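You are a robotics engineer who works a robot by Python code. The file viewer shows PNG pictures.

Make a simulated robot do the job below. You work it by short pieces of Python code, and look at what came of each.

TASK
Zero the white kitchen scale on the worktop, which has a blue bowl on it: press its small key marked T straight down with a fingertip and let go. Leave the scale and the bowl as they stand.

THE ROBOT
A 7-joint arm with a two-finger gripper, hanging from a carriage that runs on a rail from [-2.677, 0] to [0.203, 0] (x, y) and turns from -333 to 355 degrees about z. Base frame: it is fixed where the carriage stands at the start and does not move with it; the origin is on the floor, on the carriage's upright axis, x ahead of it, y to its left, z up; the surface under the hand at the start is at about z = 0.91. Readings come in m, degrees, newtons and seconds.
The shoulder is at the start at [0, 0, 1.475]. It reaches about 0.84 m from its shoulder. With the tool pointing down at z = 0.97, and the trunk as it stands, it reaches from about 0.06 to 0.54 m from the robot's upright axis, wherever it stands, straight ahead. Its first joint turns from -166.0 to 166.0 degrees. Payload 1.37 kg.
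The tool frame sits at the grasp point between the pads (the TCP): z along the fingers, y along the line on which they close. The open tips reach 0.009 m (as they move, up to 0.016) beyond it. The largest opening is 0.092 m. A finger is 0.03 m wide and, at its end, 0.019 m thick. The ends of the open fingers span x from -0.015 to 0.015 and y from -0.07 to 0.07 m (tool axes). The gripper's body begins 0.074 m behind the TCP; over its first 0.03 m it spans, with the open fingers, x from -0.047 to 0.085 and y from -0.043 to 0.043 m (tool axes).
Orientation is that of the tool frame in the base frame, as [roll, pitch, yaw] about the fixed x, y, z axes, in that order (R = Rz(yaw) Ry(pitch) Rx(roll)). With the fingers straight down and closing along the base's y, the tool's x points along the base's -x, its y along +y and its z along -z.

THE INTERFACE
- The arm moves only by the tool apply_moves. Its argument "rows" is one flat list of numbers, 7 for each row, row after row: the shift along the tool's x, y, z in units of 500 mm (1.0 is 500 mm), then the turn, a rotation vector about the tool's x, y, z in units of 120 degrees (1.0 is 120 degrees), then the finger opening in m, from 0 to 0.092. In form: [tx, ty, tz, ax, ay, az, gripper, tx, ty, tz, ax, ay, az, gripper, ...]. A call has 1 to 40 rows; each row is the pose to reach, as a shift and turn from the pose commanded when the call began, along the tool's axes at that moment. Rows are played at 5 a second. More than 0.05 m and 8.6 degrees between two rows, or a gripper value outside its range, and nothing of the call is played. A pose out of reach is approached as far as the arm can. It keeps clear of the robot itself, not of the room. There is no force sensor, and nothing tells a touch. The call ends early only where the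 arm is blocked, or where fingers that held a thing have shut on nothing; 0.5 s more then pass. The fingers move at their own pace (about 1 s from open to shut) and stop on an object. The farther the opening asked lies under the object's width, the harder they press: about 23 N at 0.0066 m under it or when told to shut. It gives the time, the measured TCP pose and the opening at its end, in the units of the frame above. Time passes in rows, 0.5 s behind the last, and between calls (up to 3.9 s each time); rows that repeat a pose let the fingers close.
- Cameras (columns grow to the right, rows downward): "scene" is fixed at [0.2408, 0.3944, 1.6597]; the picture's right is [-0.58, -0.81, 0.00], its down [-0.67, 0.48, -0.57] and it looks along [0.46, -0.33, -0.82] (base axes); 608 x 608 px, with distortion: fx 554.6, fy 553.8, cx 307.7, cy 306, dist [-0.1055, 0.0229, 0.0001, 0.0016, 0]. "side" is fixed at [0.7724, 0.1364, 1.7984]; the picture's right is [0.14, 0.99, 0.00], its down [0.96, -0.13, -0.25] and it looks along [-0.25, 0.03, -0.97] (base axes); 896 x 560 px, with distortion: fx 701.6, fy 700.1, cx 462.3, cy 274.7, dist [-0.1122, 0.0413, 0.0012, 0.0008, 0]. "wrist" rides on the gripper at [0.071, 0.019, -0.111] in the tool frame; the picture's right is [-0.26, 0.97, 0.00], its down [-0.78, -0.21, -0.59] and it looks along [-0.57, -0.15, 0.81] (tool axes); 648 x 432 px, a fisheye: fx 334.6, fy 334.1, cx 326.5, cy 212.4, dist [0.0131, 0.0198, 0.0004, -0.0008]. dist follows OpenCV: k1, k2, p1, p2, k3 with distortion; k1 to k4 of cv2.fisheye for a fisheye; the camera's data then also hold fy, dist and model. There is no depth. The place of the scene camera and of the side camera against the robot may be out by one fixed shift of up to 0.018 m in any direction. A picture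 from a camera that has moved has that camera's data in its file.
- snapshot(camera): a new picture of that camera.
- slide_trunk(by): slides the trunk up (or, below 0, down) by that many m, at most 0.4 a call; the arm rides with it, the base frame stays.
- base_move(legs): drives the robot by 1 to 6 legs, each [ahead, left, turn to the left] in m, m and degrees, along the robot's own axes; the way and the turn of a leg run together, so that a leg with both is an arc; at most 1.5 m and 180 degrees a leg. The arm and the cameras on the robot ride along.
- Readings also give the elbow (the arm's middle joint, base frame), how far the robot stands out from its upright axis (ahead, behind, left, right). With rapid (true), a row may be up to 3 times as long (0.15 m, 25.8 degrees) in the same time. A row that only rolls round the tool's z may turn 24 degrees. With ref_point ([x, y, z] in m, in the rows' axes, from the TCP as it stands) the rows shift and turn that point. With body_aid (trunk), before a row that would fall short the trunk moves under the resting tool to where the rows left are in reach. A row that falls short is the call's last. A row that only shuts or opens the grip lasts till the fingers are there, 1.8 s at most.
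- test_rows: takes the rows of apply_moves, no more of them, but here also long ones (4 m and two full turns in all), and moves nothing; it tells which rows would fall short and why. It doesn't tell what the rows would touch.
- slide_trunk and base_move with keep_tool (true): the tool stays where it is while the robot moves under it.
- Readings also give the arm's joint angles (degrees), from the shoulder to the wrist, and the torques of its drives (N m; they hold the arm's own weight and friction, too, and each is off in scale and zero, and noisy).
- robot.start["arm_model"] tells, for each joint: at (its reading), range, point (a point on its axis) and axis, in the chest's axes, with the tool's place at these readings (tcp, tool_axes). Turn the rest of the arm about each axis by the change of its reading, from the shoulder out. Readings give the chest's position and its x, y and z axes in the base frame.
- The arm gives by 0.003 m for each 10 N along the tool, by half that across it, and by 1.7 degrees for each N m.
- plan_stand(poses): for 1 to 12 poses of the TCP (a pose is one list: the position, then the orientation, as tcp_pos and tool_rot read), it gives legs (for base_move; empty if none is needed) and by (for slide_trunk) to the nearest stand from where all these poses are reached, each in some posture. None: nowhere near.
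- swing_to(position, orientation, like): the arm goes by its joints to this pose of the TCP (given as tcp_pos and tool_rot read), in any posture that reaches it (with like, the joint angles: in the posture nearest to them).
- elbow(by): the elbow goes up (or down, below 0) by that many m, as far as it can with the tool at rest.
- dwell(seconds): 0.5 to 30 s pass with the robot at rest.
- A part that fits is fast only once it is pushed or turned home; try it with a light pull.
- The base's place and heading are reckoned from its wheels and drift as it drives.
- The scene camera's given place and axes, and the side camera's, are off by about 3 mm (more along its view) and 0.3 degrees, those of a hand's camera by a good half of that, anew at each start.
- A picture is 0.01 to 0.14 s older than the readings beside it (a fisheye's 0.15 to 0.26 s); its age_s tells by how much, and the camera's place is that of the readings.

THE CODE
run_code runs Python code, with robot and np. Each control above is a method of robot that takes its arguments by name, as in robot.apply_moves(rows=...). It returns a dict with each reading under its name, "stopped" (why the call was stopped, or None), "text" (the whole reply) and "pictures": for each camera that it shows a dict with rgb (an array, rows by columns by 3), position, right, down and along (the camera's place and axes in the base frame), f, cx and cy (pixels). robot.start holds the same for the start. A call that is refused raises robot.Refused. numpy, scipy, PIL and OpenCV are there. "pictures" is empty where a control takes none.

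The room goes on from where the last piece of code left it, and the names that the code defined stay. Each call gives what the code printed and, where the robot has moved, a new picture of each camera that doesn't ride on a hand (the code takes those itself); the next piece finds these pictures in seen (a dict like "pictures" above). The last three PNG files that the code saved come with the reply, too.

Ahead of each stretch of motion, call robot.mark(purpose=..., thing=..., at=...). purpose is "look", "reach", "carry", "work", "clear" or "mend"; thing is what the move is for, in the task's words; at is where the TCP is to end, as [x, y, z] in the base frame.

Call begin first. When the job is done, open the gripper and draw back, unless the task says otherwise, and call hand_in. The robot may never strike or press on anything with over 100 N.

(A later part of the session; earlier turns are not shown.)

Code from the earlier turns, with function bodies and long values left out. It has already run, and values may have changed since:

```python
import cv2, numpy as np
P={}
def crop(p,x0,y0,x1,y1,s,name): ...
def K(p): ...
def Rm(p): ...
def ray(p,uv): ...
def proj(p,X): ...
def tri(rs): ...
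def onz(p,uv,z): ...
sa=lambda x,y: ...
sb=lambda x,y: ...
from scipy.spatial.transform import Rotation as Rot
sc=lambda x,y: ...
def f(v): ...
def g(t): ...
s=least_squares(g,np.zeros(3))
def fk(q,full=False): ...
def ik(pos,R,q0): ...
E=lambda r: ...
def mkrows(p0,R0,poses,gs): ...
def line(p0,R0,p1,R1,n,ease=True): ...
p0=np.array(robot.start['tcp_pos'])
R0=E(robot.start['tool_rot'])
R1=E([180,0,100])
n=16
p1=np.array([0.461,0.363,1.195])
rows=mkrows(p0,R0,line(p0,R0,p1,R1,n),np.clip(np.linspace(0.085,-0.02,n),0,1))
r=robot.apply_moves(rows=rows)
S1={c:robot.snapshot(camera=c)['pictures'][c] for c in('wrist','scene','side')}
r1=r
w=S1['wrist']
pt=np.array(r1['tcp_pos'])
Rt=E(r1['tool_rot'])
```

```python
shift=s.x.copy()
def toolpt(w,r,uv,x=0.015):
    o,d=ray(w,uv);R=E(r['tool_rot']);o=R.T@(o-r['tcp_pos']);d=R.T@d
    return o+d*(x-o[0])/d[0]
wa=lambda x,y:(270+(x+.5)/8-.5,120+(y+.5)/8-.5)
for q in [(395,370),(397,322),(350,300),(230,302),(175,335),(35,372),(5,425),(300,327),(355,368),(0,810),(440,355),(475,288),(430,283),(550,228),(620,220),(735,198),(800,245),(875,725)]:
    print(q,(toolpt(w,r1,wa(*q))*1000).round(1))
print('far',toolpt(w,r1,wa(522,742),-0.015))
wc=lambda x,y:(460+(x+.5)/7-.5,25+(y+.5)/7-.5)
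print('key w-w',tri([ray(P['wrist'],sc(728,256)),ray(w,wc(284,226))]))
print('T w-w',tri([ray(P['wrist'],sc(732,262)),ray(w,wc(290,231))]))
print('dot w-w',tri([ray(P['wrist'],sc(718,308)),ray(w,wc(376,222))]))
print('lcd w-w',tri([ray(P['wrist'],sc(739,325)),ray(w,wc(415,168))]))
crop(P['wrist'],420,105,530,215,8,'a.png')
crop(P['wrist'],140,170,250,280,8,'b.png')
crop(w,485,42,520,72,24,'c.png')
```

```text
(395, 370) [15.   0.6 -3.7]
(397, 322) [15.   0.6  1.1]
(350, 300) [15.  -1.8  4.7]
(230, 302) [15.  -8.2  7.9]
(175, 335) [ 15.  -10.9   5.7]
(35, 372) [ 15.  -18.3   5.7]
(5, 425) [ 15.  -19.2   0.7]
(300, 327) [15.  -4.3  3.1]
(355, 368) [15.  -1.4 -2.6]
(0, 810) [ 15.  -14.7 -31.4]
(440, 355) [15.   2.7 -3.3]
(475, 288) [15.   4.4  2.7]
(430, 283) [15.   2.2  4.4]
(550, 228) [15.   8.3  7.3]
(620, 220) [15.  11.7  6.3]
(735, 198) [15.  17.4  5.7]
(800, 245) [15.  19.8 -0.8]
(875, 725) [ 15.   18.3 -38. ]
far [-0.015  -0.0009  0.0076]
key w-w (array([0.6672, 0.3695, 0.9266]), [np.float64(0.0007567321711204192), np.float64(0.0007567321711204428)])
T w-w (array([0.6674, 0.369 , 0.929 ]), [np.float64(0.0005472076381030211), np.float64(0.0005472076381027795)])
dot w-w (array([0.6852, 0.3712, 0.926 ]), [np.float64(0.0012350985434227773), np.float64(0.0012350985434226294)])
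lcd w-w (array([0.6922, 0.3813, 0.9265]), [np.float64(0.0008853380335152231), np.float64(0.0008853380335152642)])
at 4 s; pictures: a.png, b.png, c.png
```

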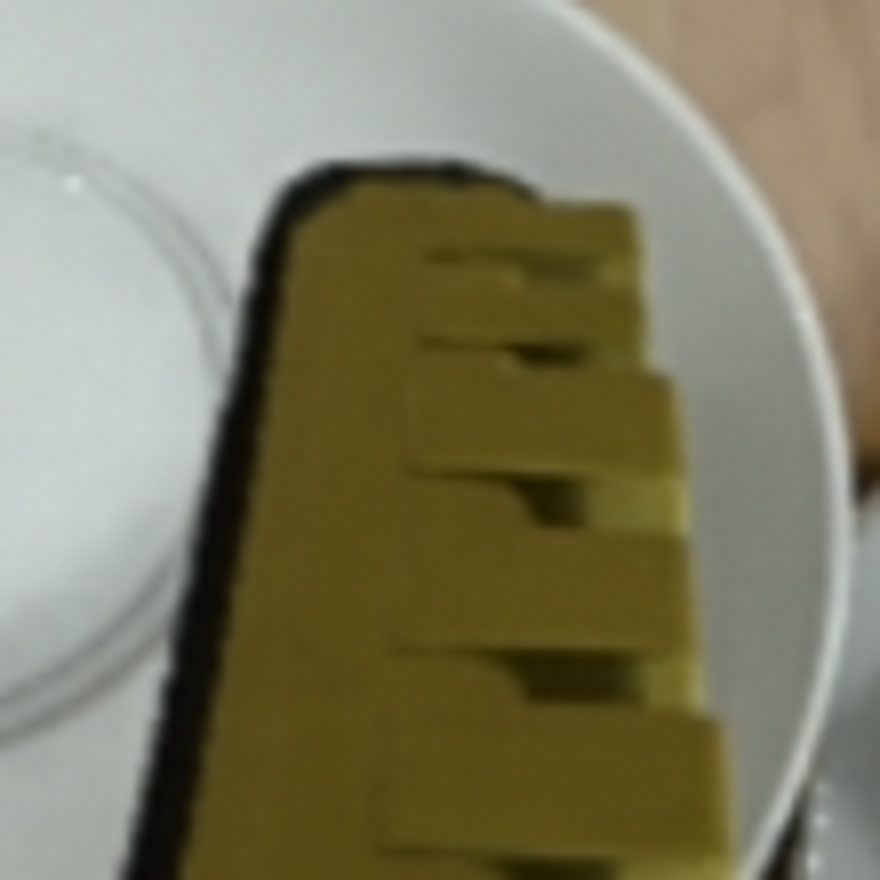

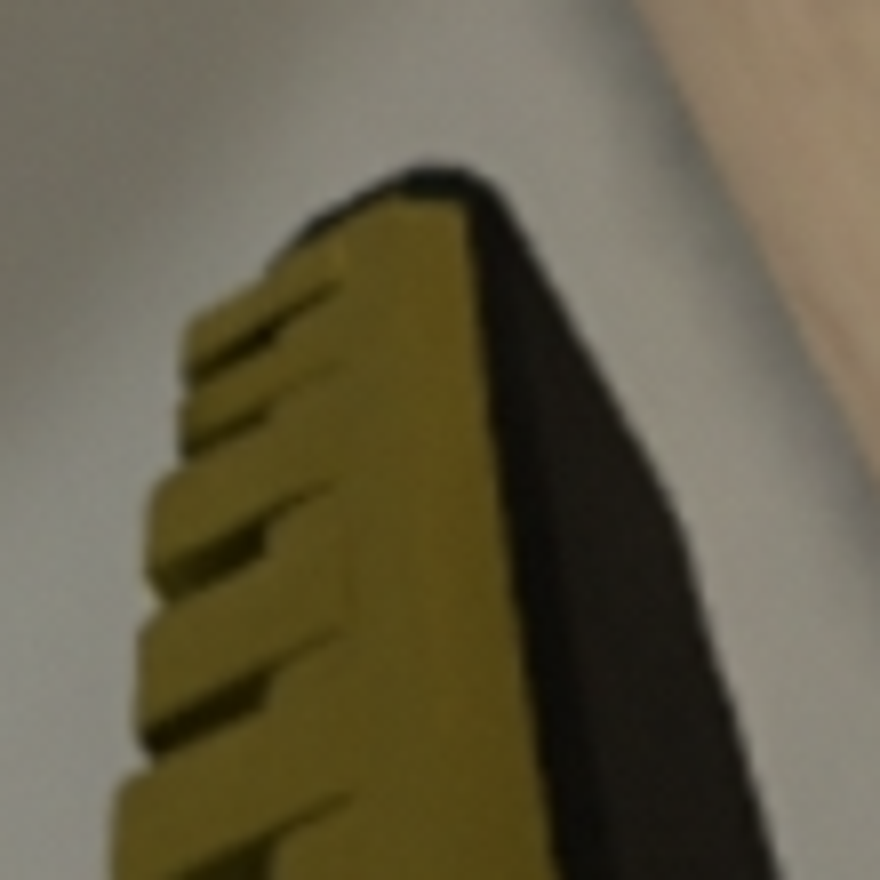

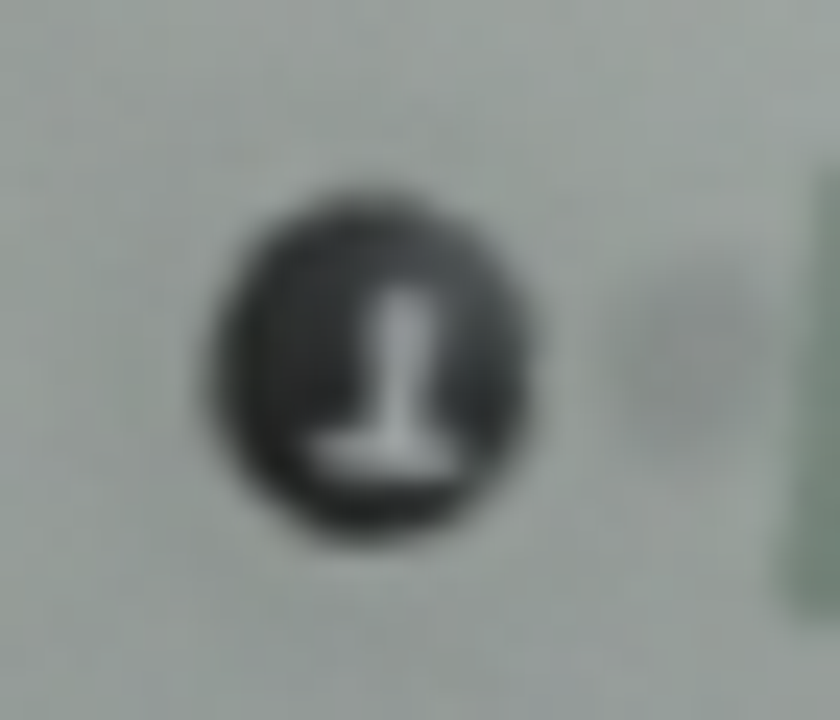

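```python
robot.mark(purpose="reach",thing="the scale's key marked T",at=[0.660,0.364,1.02])
r=robot.base_move(legs=[[0.1998,0,0]]);print(r['text'],r['stopped'])
S2={c:robot.snapshot(camera=c)['pictures'][c] for c in('wrist','scene','side')};r2=r
crop(S2['wrist'],0,0,648,432,2,'c.png')
print(proj(S2['wrist'],[0.6674,0.369,0.929]))
```

```text
time: 5.7
tcp_pos: [0.6595, 0.3624, 1.1944]
tool_rot: [179.9, -0.1, 100.0]
finger_gap: 0.0001
joint angles: [-44.1, 57.0, 27.0, 14.6, 0.0, -98.5, 124.1]
joint torques: [-0.96, 21.03, 14.63, 6.42, -1.03, 0.04, 0.17]
elbow: [0.4052, 0.2026, 1.4118]
trunk travel left (down, up): [-0.514, 0.146]
robot x, y, heading: [0.1977, 0.0012, -0.0]
stands out: [0.507, 0.094, 0.463, 0.094]
chest position: [0.1986, 0.0001, 1.476]
chest axes: [[1.0, -0.0014, 0.0], [0.0014, 1.0, 0.0], [0.0, 0.0, 1.0]] None
[[331.9992  58.7362]]
at 6 s; pictures: scene, side, c.png
```

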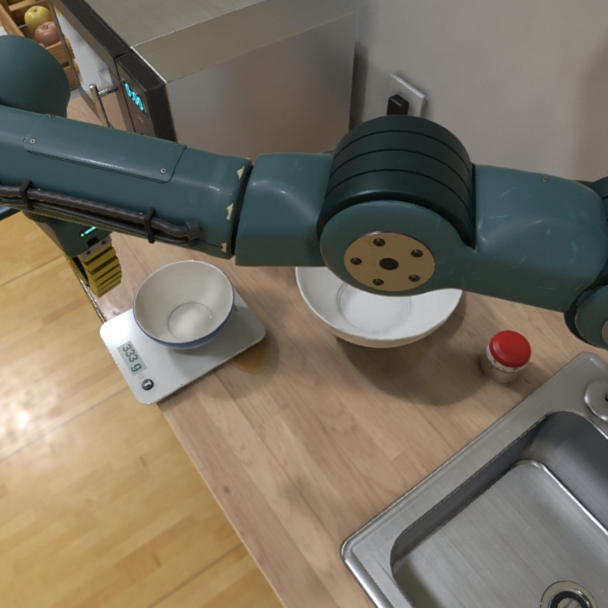

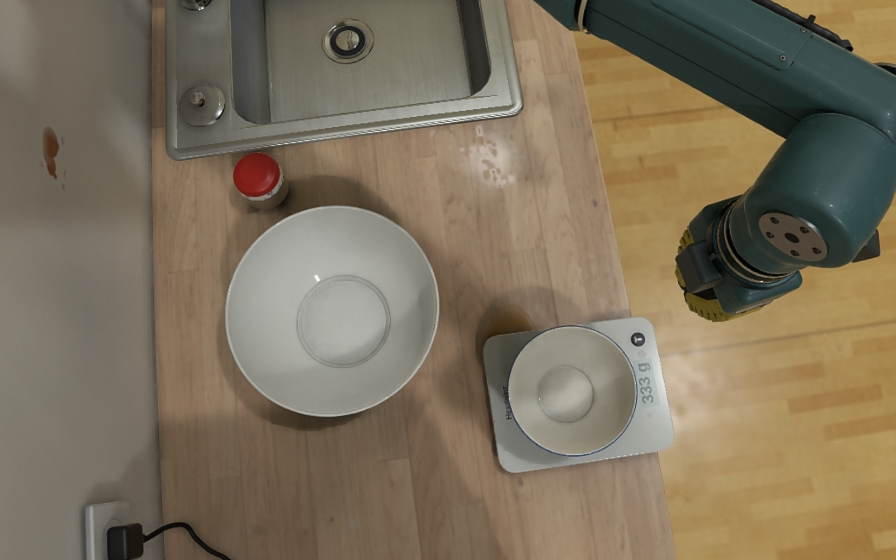

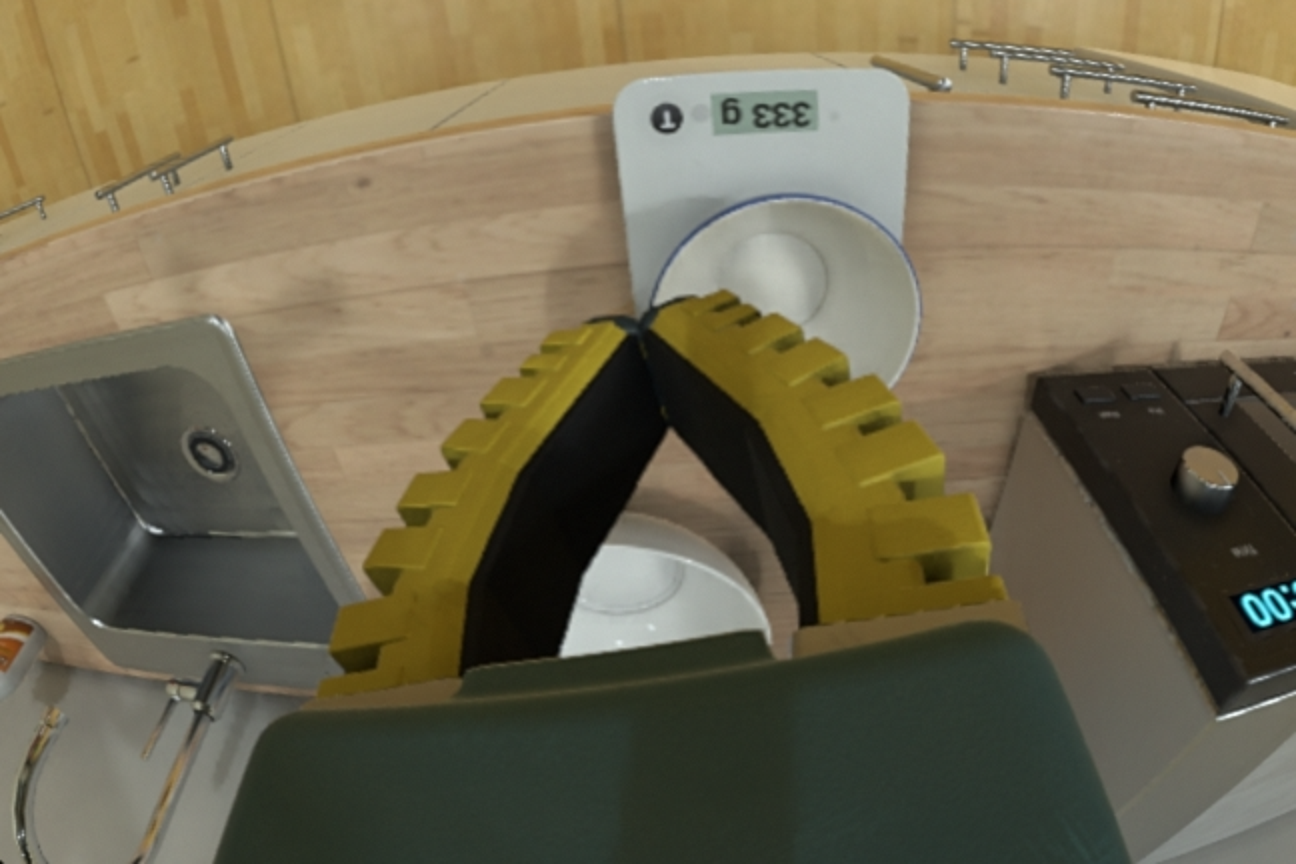

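```python
w2=S2['wrist']
print('spout',tri([ray(w,(99,370)),ray(w2,(27,355))]))
print('tap base',onz(w2,(113,332),0.91))
print('T',tri([ray(w,wc(290,231)),ray(w2,(333.3,59.5))]))
for uv in [(10,400),(16,431),(72,431)]:
    o,d=ray(w2,uv);print(uv,[(o+d*(x-o[0])/d[0]).round(3) for x in (0.06,0.08)])
for cz in (1.33,1.31,1.29):
    for z in (0.93,0.95,1.02):
        q,e=ik(np.array([.659-.1986,.364,z-cz]),E([180,0,100]),np.array(r2['joint angles']));print(cz,z,q.round(0),round(e,2))
```

```text
spout (array([0.0518, 0.0072, 1.1099]), [np.float64(0.000356903606553397), np.float64(0.00035690360655350474)])
tap base [ 0.0604 -0.1811  0.91  ]
T (array([0.6688, 0.3682, 0.9277]), [np.float64(0.0004432421736601936), np.float64(0.0004432421736601101)])
(10, 400) [array([ 0.06 , -0.001,  1.204]), array([0.08 , 0.013, 1.208])]
(16, 431) [array([ 0.06 , -0.044,  1.248]), array([ 0.08 , -0.028,  1.25 ])]
(72, 431) [array([ 0.06 , -0.184,  1.186]), array([ 0.08 , -0.163,  1.19 ])]
1.33 0.93 [-44.  73. -13.  19.  -0. -80. 124.] 0.66
1.33 0.95 [-44.  64.   6.  15.  -0. -84. 124.] 0.0
1.33 1.02 [-44.  57.  23.  14.  -0. -95. 124.] 0.0
1.31 0.93 [-44.  64.   6.  15.  -0. -84. 124.] 0.0
1.31 0.95 [-44.  60.  13.  14.  -0. -87. 124.] 0.0
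1.31 1.02 [-44.  57.  25.  14.  -0. -97. 124.] 0.0
1.29 0.93 [-44.  60.  13.  14.  -0. -87. 124.] 0.0
1.29 0.95 [-44.  58.  18.  14.  -0. -90. 124.] 0.0
1.29 1.02 [-44.  58.  27.  14.  -0. -99. 124.] 0.0
at 6 s; pictures: none, as the robot has not moved
```

```python
robot.mark(purpose="reach",thing="the scale's key marked T",at=[0.6595,0.3624,0.994])
r=robot.slide_trunk(by=-0.2);print(r['text'],r['stopped'])
S3={c:robot.snapshot(camera=c)['pictures'][c] for c in('wrist','scene','side')};r3=r
crop(S3['wrist'],0,0,648,432,2,'c.png')
crop(S3['wrist'],290,90,390,190,9,'a.png')
crop(S3['scene'],90,300,200,420,8,'b.png')
print(proj(S3['wrist'],[0.668,0.3685,0.929]))
```

```text
time: 8.9
tcp_pos: [0.662, 0.3623, 0.9948]
tool_rot: [179.9, -0.1, 100.0]
finger_gap: 0.0001
joint angles: [-44.2, 56.9, 26.1, 15.9, 0.0, -98.7, 124.1]
joint torques: [-0.95, 22.21, 13.65, 6.42, -0.92, -0.02, 0.09]
elbow: [0.406, 0.2037, 1.2077]
trunk travel left (down, up): [-0.314, 0.346]
robot x, y, heading: [0.2032, -0.0004, -0.4]
stands out: [0.507, 0.094, 0.463, 0.094]
chest position: [0.2002, 0.001, 1.2772]
chest axes: [[1.0, -0.0014, 0.0], [0.0014, 1.0, 0.0], [0.0, 0.0, 1.0]] None
[[336.6721 121.2856]]
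at 9 s; pictures: scene, side, c.png, a.png, b.png
```

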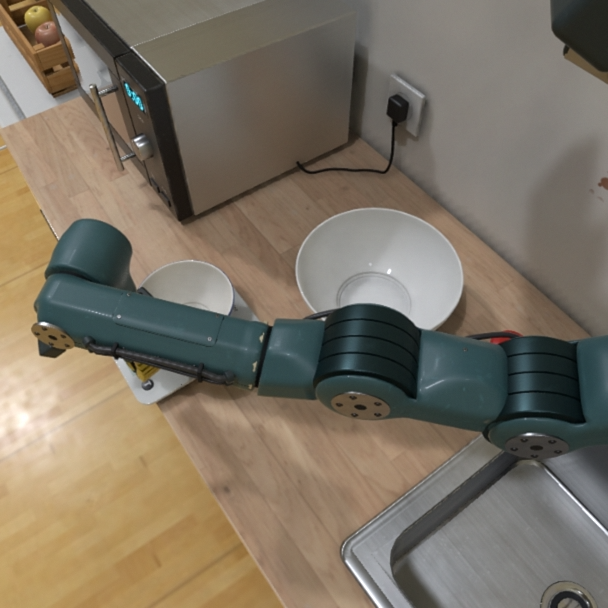

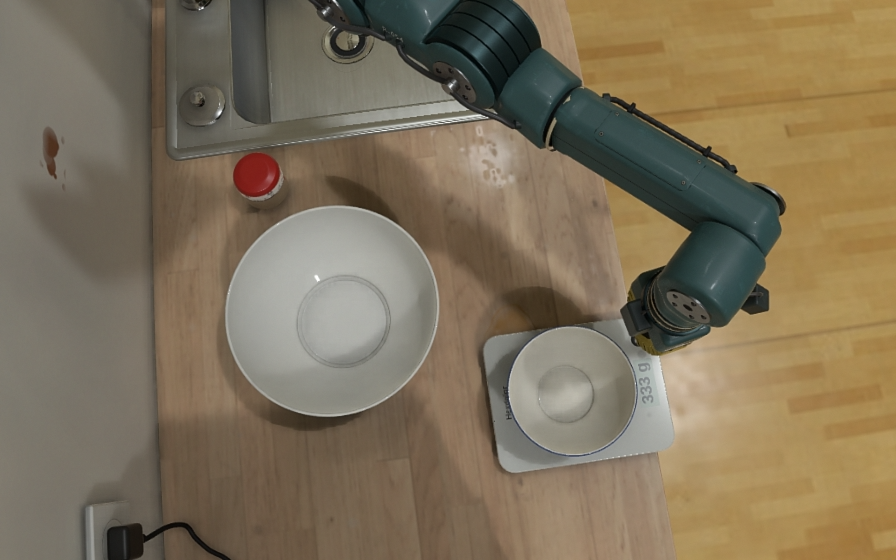

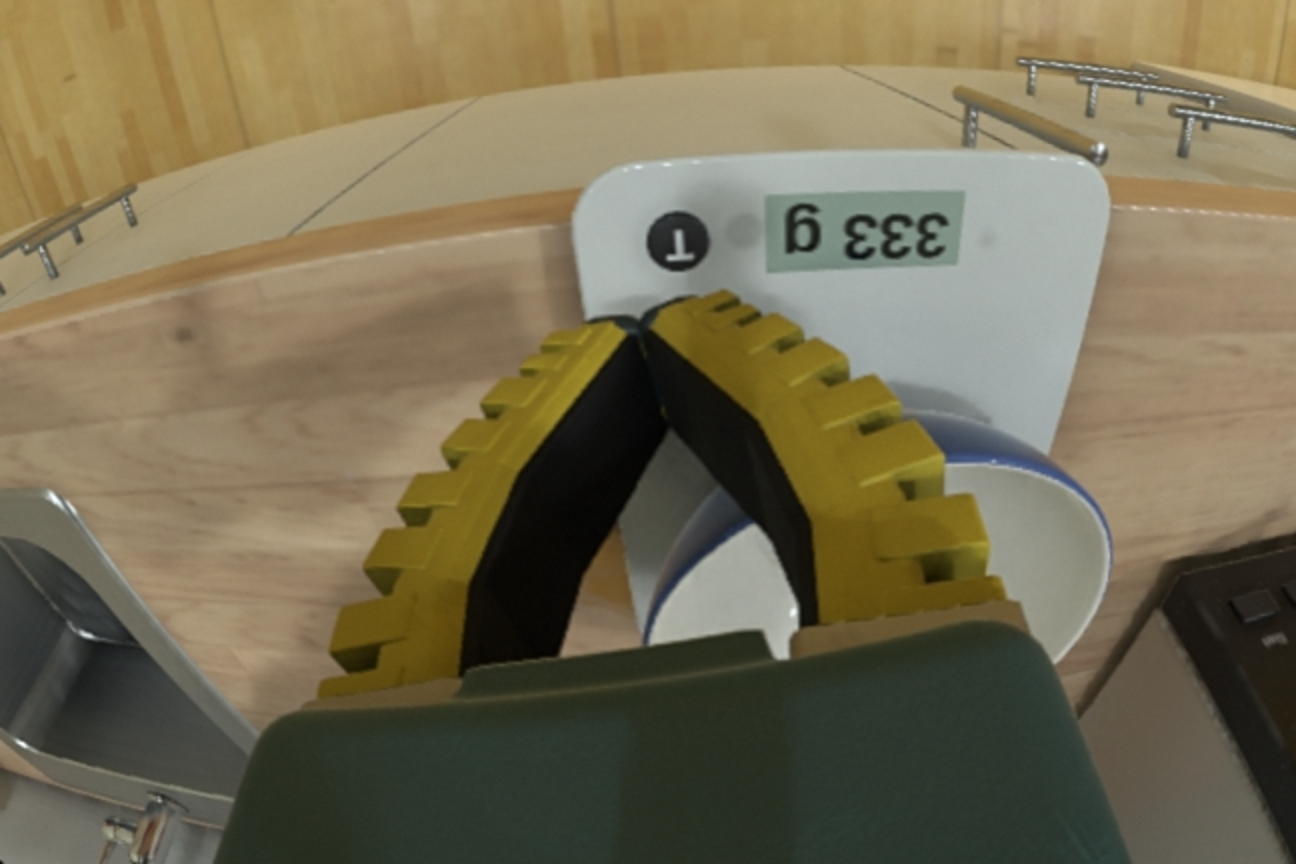

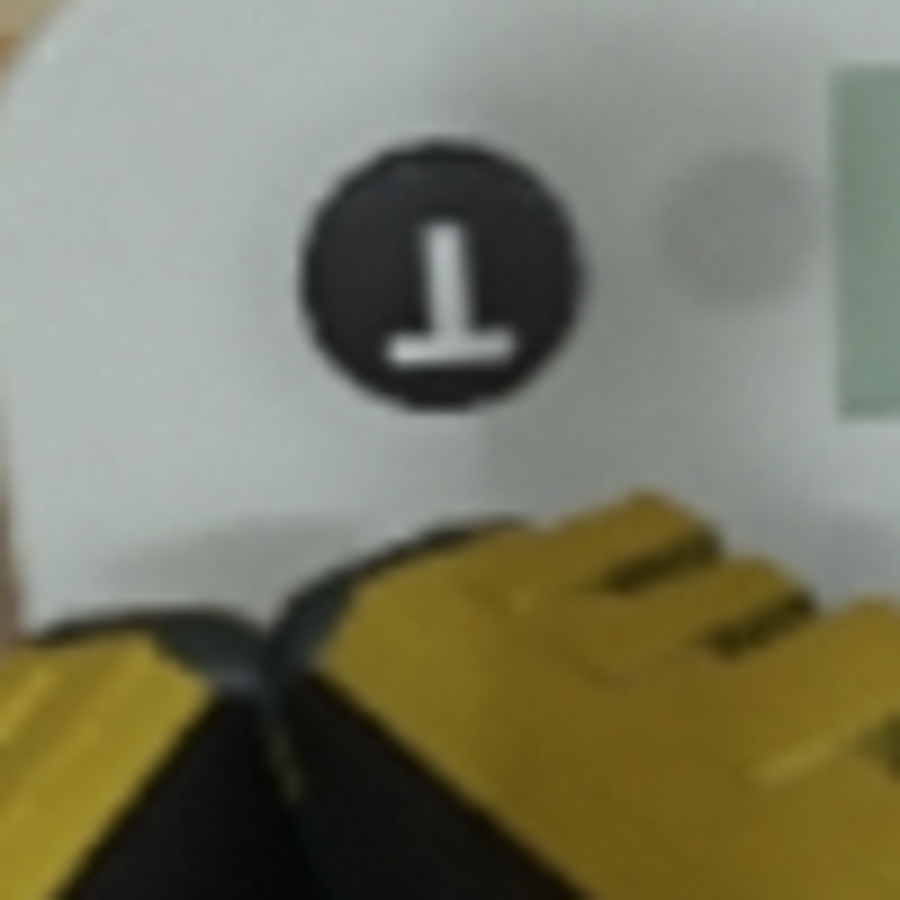

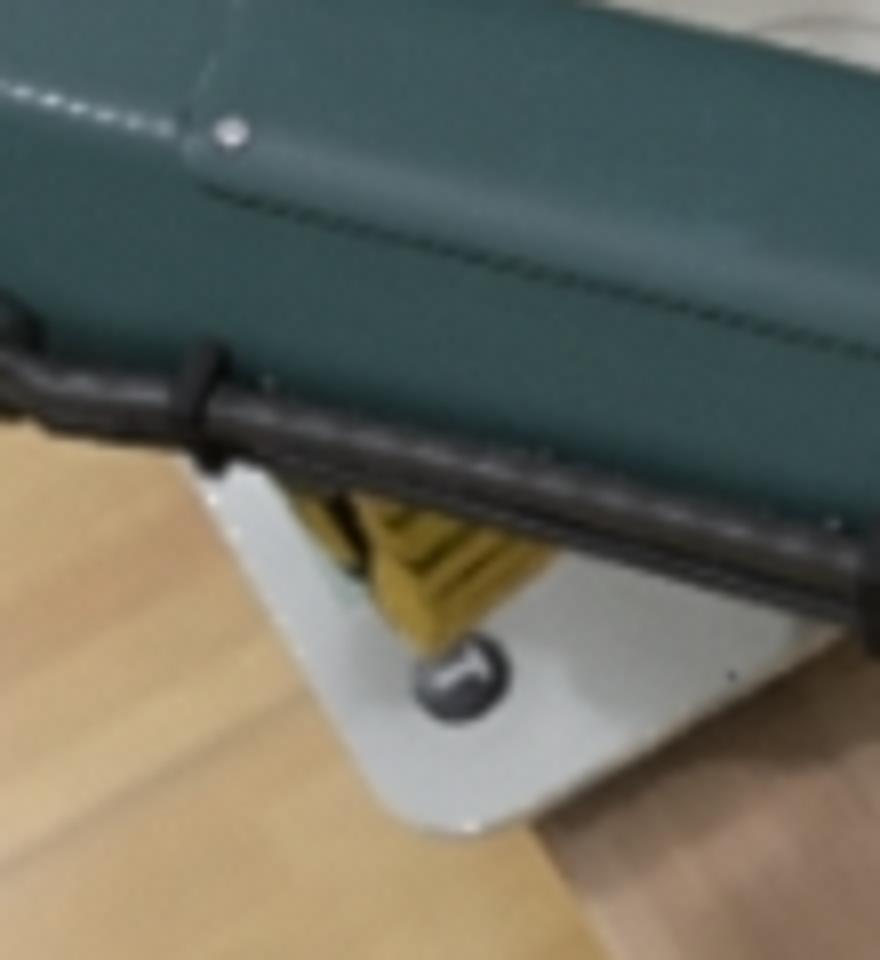

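```python
w3=S3['wrist']
def lcd(p,guess):
    # fit the four edges of the green display
    im=p['rgb'].astype(float);g=im[...,1]-(im[...,0]+im[...,2])/2; L=im.mean(2)
    from scipy.ndimage import map_coordinates as mc
    guess=np.array(guess,float);c=guess.mean(0);ls=[]
    for i in range(4):
        a,b=guess[i],guess[(i+1)%4];t=(b-a)/np.linalg.norm(b-a);nn=np.array([-t[1],t[0]])
        if nn@(a-c)<0: nn=-nn
        pts=[]
        for s_ in np.linspace(.12,.88,15):
            q=a+(b-a)*s_;o=np.linspace(-2,2,41);Q=q+o[:,None]*nn
            v=mc(L,[Q[:,1],Q[:,0]],order=3);dv=np.clip(np.gradient(v),0,None)**2
            pts.append(q+nn*(o*dv).sum()/dv.sum())
        pts=np.array(pts);m=pts.mean(0);d=np.linalg.svd(pts-m)[2][0];ls.append(np.cross([*m,1],[*(m+d),1]))
    out=[np.cross(ls[i-1],ls[i]) for i in range(4)];return np.array([o[:2]/o[2] for o in out])
h=lambda L:[((x+.5)/2-.5,(y+.5)/2-.5) for x,y in L]
c1=lcd(w,[wc(415,168),wc(688,190),wc(673,318),wc(404,296)])
c2=lcd(w2,h([(711,94),(818,90),(818,131),(713,135)]))
c3=lcd(w3,h([(765,195),(965,190),(959,264),(767,272)]))
print(c1,c2,c3)
for i in range(4): print(tri([ray(w,c1[i]),ray(w2,c2[i]),ray(w3,c3[i])]), tri([ray(w2,c2[i]),ray(w3,c3[i])])[0])
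for z in (0.922,0.926,0.93):
    print(z,[np.round([np.linalg.norm(onz(p,c[a],z)-onz(p,c[b],z)) for a,b in((0,1),(3,2),(0,3),(1,2))],4) for p,c in((w,c1),(w2,c2),(w3,c3))])
w3a=lambda x,y:(290+(x+.5)/9-.5,90+(y+.5)/9-.5)
print('T',tri([ray(P['wrist'],sc(732,262)),ray(w,wc(290,231)),ray(w2,(333.3,59.5)),ray(w3,w3a(448,293))]))
print('T13',tri([ray(w,wc(290,231)),ray(w3,w3a(448,293))]))
print(onz(w3,w3a(448,293),0.929),onz(w3,w3a(441,275),0.926),onz(w3,w3a(299,275),0.926),onz(w3,w3a(583,275),0.926))
for z in (0.905,0.91): print('edge',onz(w3,(283,112),z),onz(w3,(560,103),z),onz(w2,(303,55.5),z))
print('spot',tri([ray(w,(339,69.5)),ray(w2,(181,91)),ray(w3,(91.5,167))]))
```

```text
[[518.7124  49.0508]
 [557.9554  51.5588]
 [555.5735  68.6561]
 [516.8438  67.5809]] [[354.6972  47.1628]
 [408.2646  43.8829]
 [408.8438  64.2752]
 [356.3115  67.2485]] [[381.7762  96.6912]
 [482.5067  94.2721]
 [478.2197 131.9025]
 [382.7149 135.7607]]
(array([0.6939, 0.38  , 0.9252]), [np.float64(0.0002310742770537296), np.float64(0.0004827540236592475), np.float64(0.0004293161388085976)]) [0.6939 0.38   0.9254]
(array([0.7538, 0.3813, 0.9262]), [np.float64(0.0009123960373931777), np.float64(0.00021697905079790894), np.float64(0.0010037111077517672)]) [0.7527 0.3818 0.9305]
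(array([0.7536, 0.3579, 0.927 ]), [np.float64(0.0016783331595534789), np.float64(0.0004862546962470396), np.float64(0.001204337819586118)]) [0.7532 0.3579 0.9295]
(array([0.694 , 0.3564, 0.9255]), [np.float64(0.0004203026325246626), np.float64(0.00017876729678956957), np.float64(0.0004938945992302089)]) [0.6939 0.3569 0.9275]
0.922 [array([0.0604, 0.0605, 0.0237, 0.0229]), array([0.0609, 0.0609, 0.0236, 0.0241]), array([0.062 , 0.0618, 0.0246, 0.0248])]
0.926 [array([0.0598, 0.0598, 0.0235, 0.0227]), array([0.0602, 0.0603, 0.0234, 0.0239]), array([0.0607, 0.0605, 0.0241, 0.0243])]
0.93 [array([0.0592, 0.0592, 0.0232, 0.0224]), array([0.0596, 0.0597, 0.0231, 0.0236]), array([0.0593, 0.0591, 0.0235, 0.0237])]
T (array([0.6684, 0.3685, 0.9288]), [np.float64(0.0015439911689610914), np.float64(0.00040784450048871295), np.float64(0.0006521157762194286), np.float64(0.001267262005071221)])
T13 (array([0.6692, 0.368 , 0.9274]), [np.float64(0.0006917671454724657), np.float64(0.000691767145472423)])
[0.6695 0.3679 0.929 ] [0.6691 0.368  0.926 ] [0.6602 0.3688 0.926 ] [0.6781 0.3673 0.926 ]
edge [0.6349 0.3693 0.905 ] [0.8298 0.3696 0.905 ] [0.634  0.3722 0.905 ]
edge [0.6357 0.3709 0.91  ] [0.8258 0.3712 0.91  ] [0.6344 0.3729 0.91  ]
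spot (array([0.4744, 0.352 , 0.907 ]), [np.float64(0.000552469296367566), np.float64(0.00036161031715454), np.float64(0.0007202381126360936)])
at 9 s; pictures: none, as the robot has not moved
```

```python
def tmove(d,n,g=0.0):
    rows=[]
    for i in range(1,n+1):
        s_=np.sin(np.pi/2*i/n) if n<3 else .5-.5*np.cos(np.pi*i/n)
        rows+=[float(x) for x in np.array(d)*s_/0.5]+[0,0,0,g]
    return rows
print(robot.test_rows(rows=tmove([0,-0.0007,0.065],6))['text'])
robot.mark(purpose="reach",thing="the scale's key marked T",at=[0.6613,0.3623,0.946])
r=robot.apply_moves(rows=tmove([0,-0.0007,0.049],6));print(r['text'],r['stopped'])
def look():
    S={c:robot.snapshot(camera=c)['pictures'][c] for c in('wrist','scene','side')}
    crop(S['wrist'],250,90,570,230,4,'a.png');crop(S['scene'],100,330,190,420,10,'b.png');return S
S4=look();r4=r
```

```text
every row is in reach
time: 10.7
tcp_pos: [0.6604, 0.3618, 0.9459]
tool_rot: [179.9, -0.1, 100.0]
finger_gap: 0.0001
joint angles: [-44.1, 56.3, 21.3, 15.8, 0.0, -93.1, 124.0]
joint torques: [-0.76, 21.27, 14.34, 6.29, -0.97, 0.05, 0.16]
elbow: [0.4073, 0.2036, 1.1837]
joints allow a turn about the tool's z of: [40.0, -290.0]
trunk travel left (down, up): [-0.314, 0.346]
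robot x, y, heading: [0.2032, -0.0004, -0.4]
stands out: [0.507, 0.094, 0.463, 0.094]
chest position: [0.1996, 0.0002, 1.2726]
chest axes: [[1.0, -0.0014, 0.0], [0.0014, 1.0, 0.0], [0.0, 0.0, 1.0]] None
at 11 s; pictures: scene, side, a.png, b.png
```

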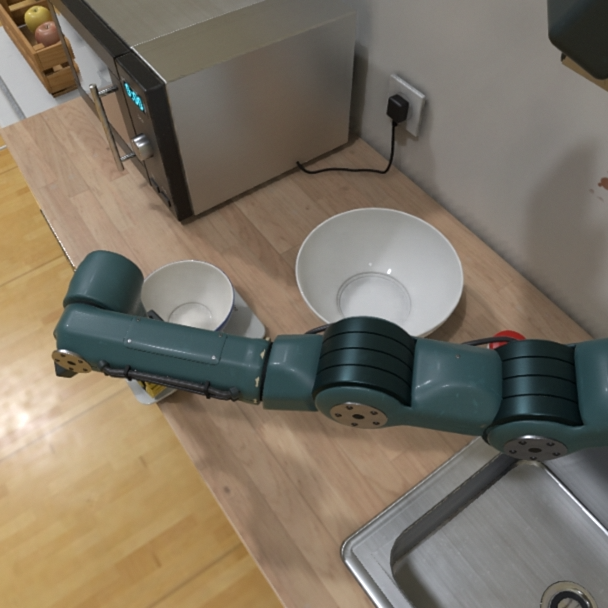

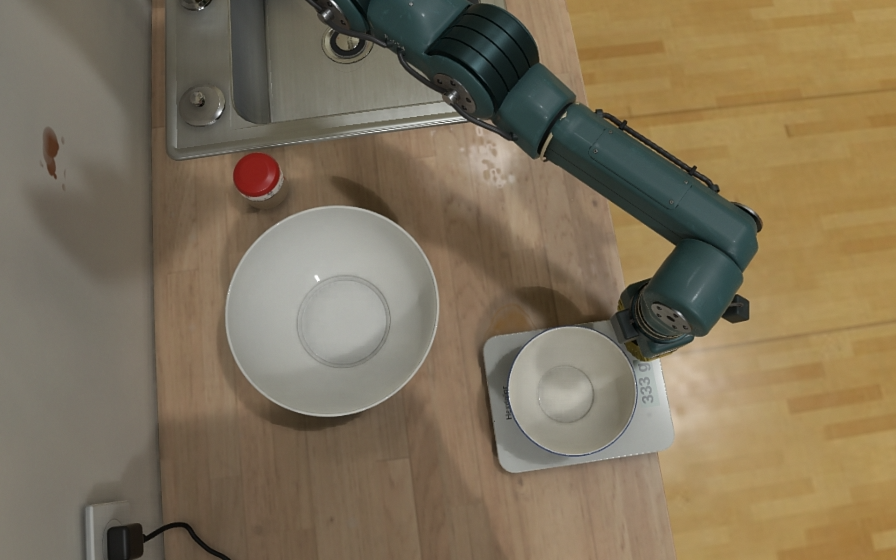

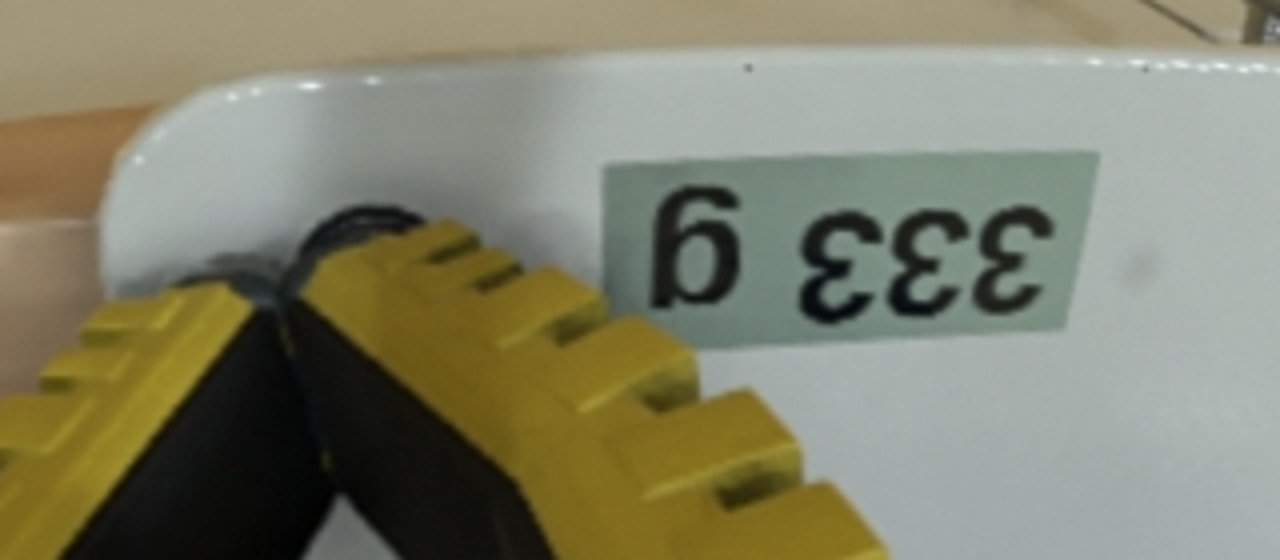

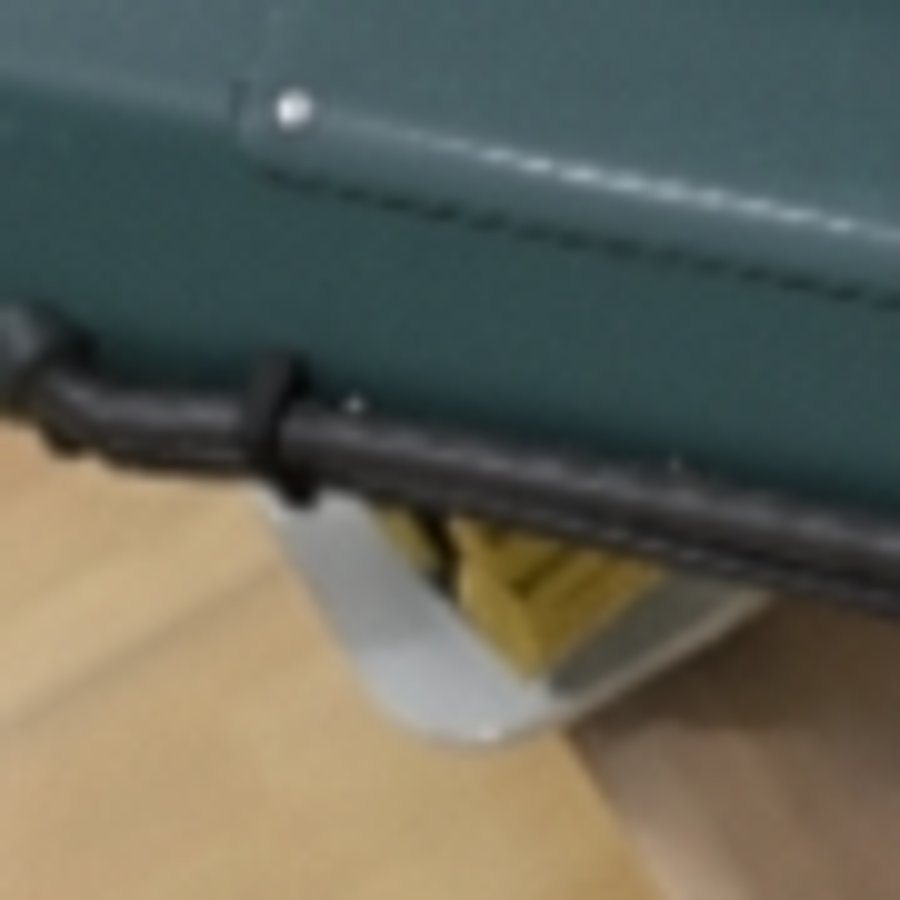

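```python
w4=S4['wrist']
a4=lambda L:[(250+(x+.5)/4-.5,90+(y+.5)/4-.5) for x,y in L]
from scipy.ndimage import map_coordinates as mc
def corner(p,q):
    g=cv2.cvtColor(p['rgb'],cv2.COLOR_RGB2GRAY)
    return cv2.cornerSubPix(g,np.array([[q]],np.float32),(3,3),(-1,-1),(3,50,1e-3))[0,0].astype(float)
def rel(p,r,qs):
    cs=[corner(p,q) for q in qs]
    for z in (0.924,0.926,0.928):
        X=[onz(p,c,z) for c in cs];print(z,X[0],np.linalg.norm(X[0]-X[1]).round(4),np.linalg.norm(X[2]-X[1]).round(4))
    return cs
c4=rel(w4,r4,a4([(603,164),(1100,151),(1066,328)]));print(c4)
rel(w3,r3,c3[:3]);rel(w2,r2,c2[:3])
R4=E(r4['tool_rot'])
off=onz(w3,w3a(448,293),0.9295)-onz(w3,corner(w3,c3[0]),0.9265)
key=onz(w4,c4[0],0.9265)+off;print(key,R4.T@(key-r4['tcp_pos']))
crop(w4,280,120,380,190,11,'c.png')
```

```text
0.924 [0.6942 0.3776 0.924 ] 0.0619 0.0244
0.926 [0.6938 0.3784 0.926 ] 0.0609 0.024
0.928 [0.6934 0.3793 0.928 ] 0.06 0.0237
[array([400.3671, 130.9684]), array([524.5809, 127.6067]), array([515.7356, 171.9628])]
0.924 [0.6954 0.3796 0.924 ] 0.0602 0.0242
0.926 [0.6951 0.3802 0.926 ] 0.0596 0.0239
0.928 [0.6948 0.3809 0.928 ] 0.0589 0.0237
0.924 [0.6935 0.3798 0.924 ] 0.0601 0.0237
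0.926 [0.6934 0.3801 0.926 ] 0.0597 0.0236
0.928 [0.6932 0.3804 0.928 ] 0.0594 0.0234
[0.6682 0.3663 0.9295] [0.0031 0.0084 0.0164]
at 11 s; pictures: c.png
```

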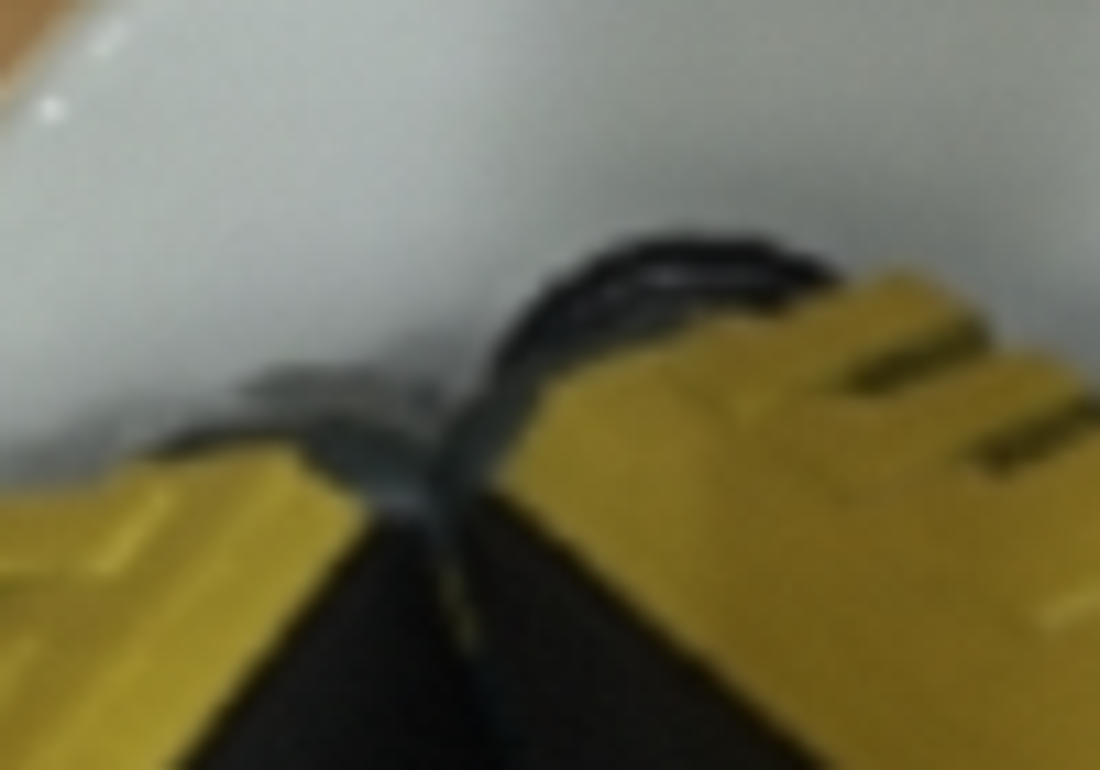

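```python
robot.mark(purpose="work",thing="the scale's key marked T",at=[0.6604,0.3618,0.9375])
r=robot.apply_moves(rows=tmove([0,0,0.0083],4));print(r['text'],r['stopped'])
w5=robot.snapshot(camera='wrist')['pictures']['wrist'];r5=r
crop(w5,250,90,570,230,4,'a.png');crop(w5,280,120,380,190,11,'c.png')
```

```text
time: 11.5
tcp_pos: [0.6602, 0.3616, 0.9409]
tool_rot: [179.9, -0.1, 100.0]
finger_gap: 0.0001
joint angles: [-44.1, 56.5, 20.3, 15.7, 0.0, -92.3, 124.0]
joint torques: [-0.87, 19.26, 11.64, 5.17, -0.6, 0.85, 0.1]
elbow: [0.4094, 0.2036, 1.1841]
joints allow a turn about the tool's z of: [40.0, -290.0]
trunk travel left (down, up): [-0.314, 0.346]
robot x, y, heading: [0.2032, -0.0004, -0.4]
stands out: [0.507, 0.094, 0.463, 0.094]
chest position: [0.1996, 0.0002, 1.2728]
chest axes: [[1.0, -0.0015, 0.0], [0.0015, 1.0, 0.0], [0.0, 0.0, 1.0]] None
at 12 s; pictures: scene, side, a.png, c.png
```

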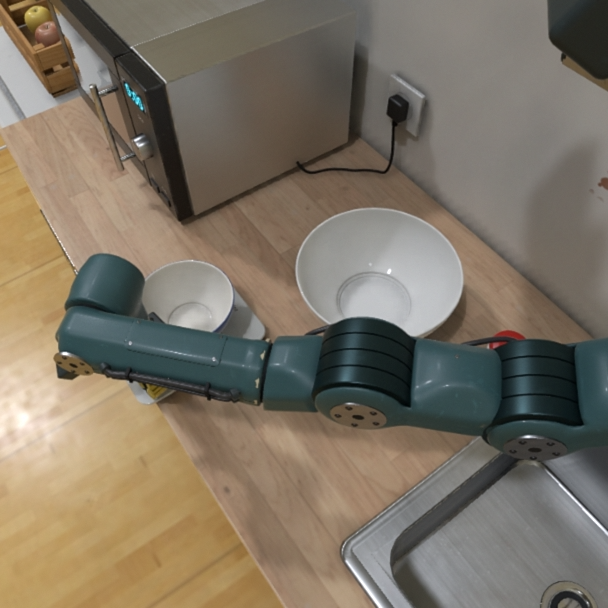

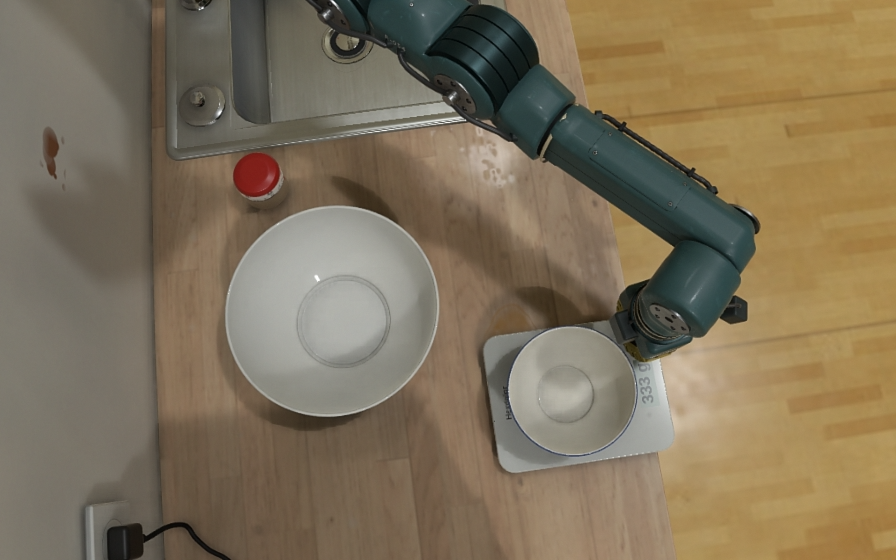

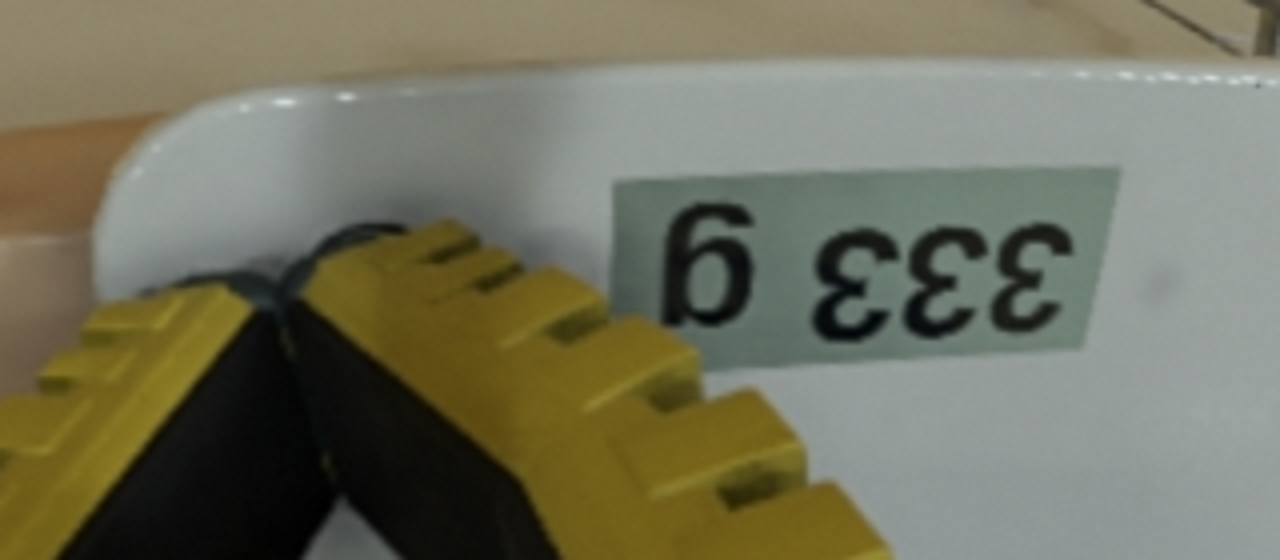

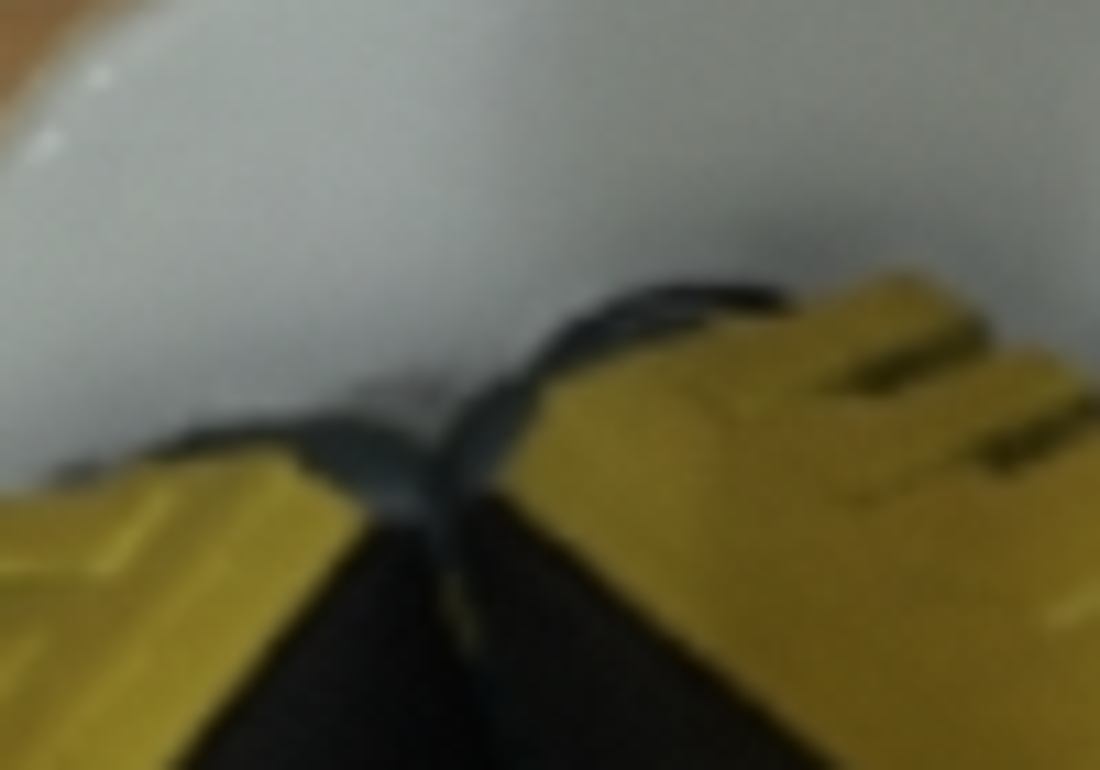

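```python
r=robot.snapshot(camera='wrist');print(r['text']);w6=r['pictures']['wrist'];print(w4['position'],w5['position'],w6['position'])
crop(w6,250,90,570,230,4,'a.png');crop(w6,280,120,380,190,11,'c.png')
for p in (w5,w6): print(rel(p,r5,a4([(613,183),(1122,166),(1085,348)])))
```

```text
taken
[0.6667 0.4341 1.0586] [0.6658 0.4343 1.0518] [0.6658 0.4343 1.0518]
0.924 [0.6929 0.379  0.924 ] 0.061 0.0241
0.926 [0.6925 0.3799 0.926 ] 0.06 0.0237
0.928 [0.692  0.3808 0.928 ] 0.0591 0.0234
[array([402.7106, 135.1009]), array([529.903 , 131.4043]), array([520.1562, 176.8413])]
0.924 [0.6929 0.3791 0.924 ] 0.0611 0.0241
0.926 [0.6925 0.3799 0.926 ] 0.0602 0.0237
0.928 [0.692  0.3808 0.928 ] 0.0592 0.0233
[array([402.7057, 135.0612]), array([530.0931, 131.5062]), array([520.2023, 176.8597])]
at 12 s; pictures: a.png, c.png
```

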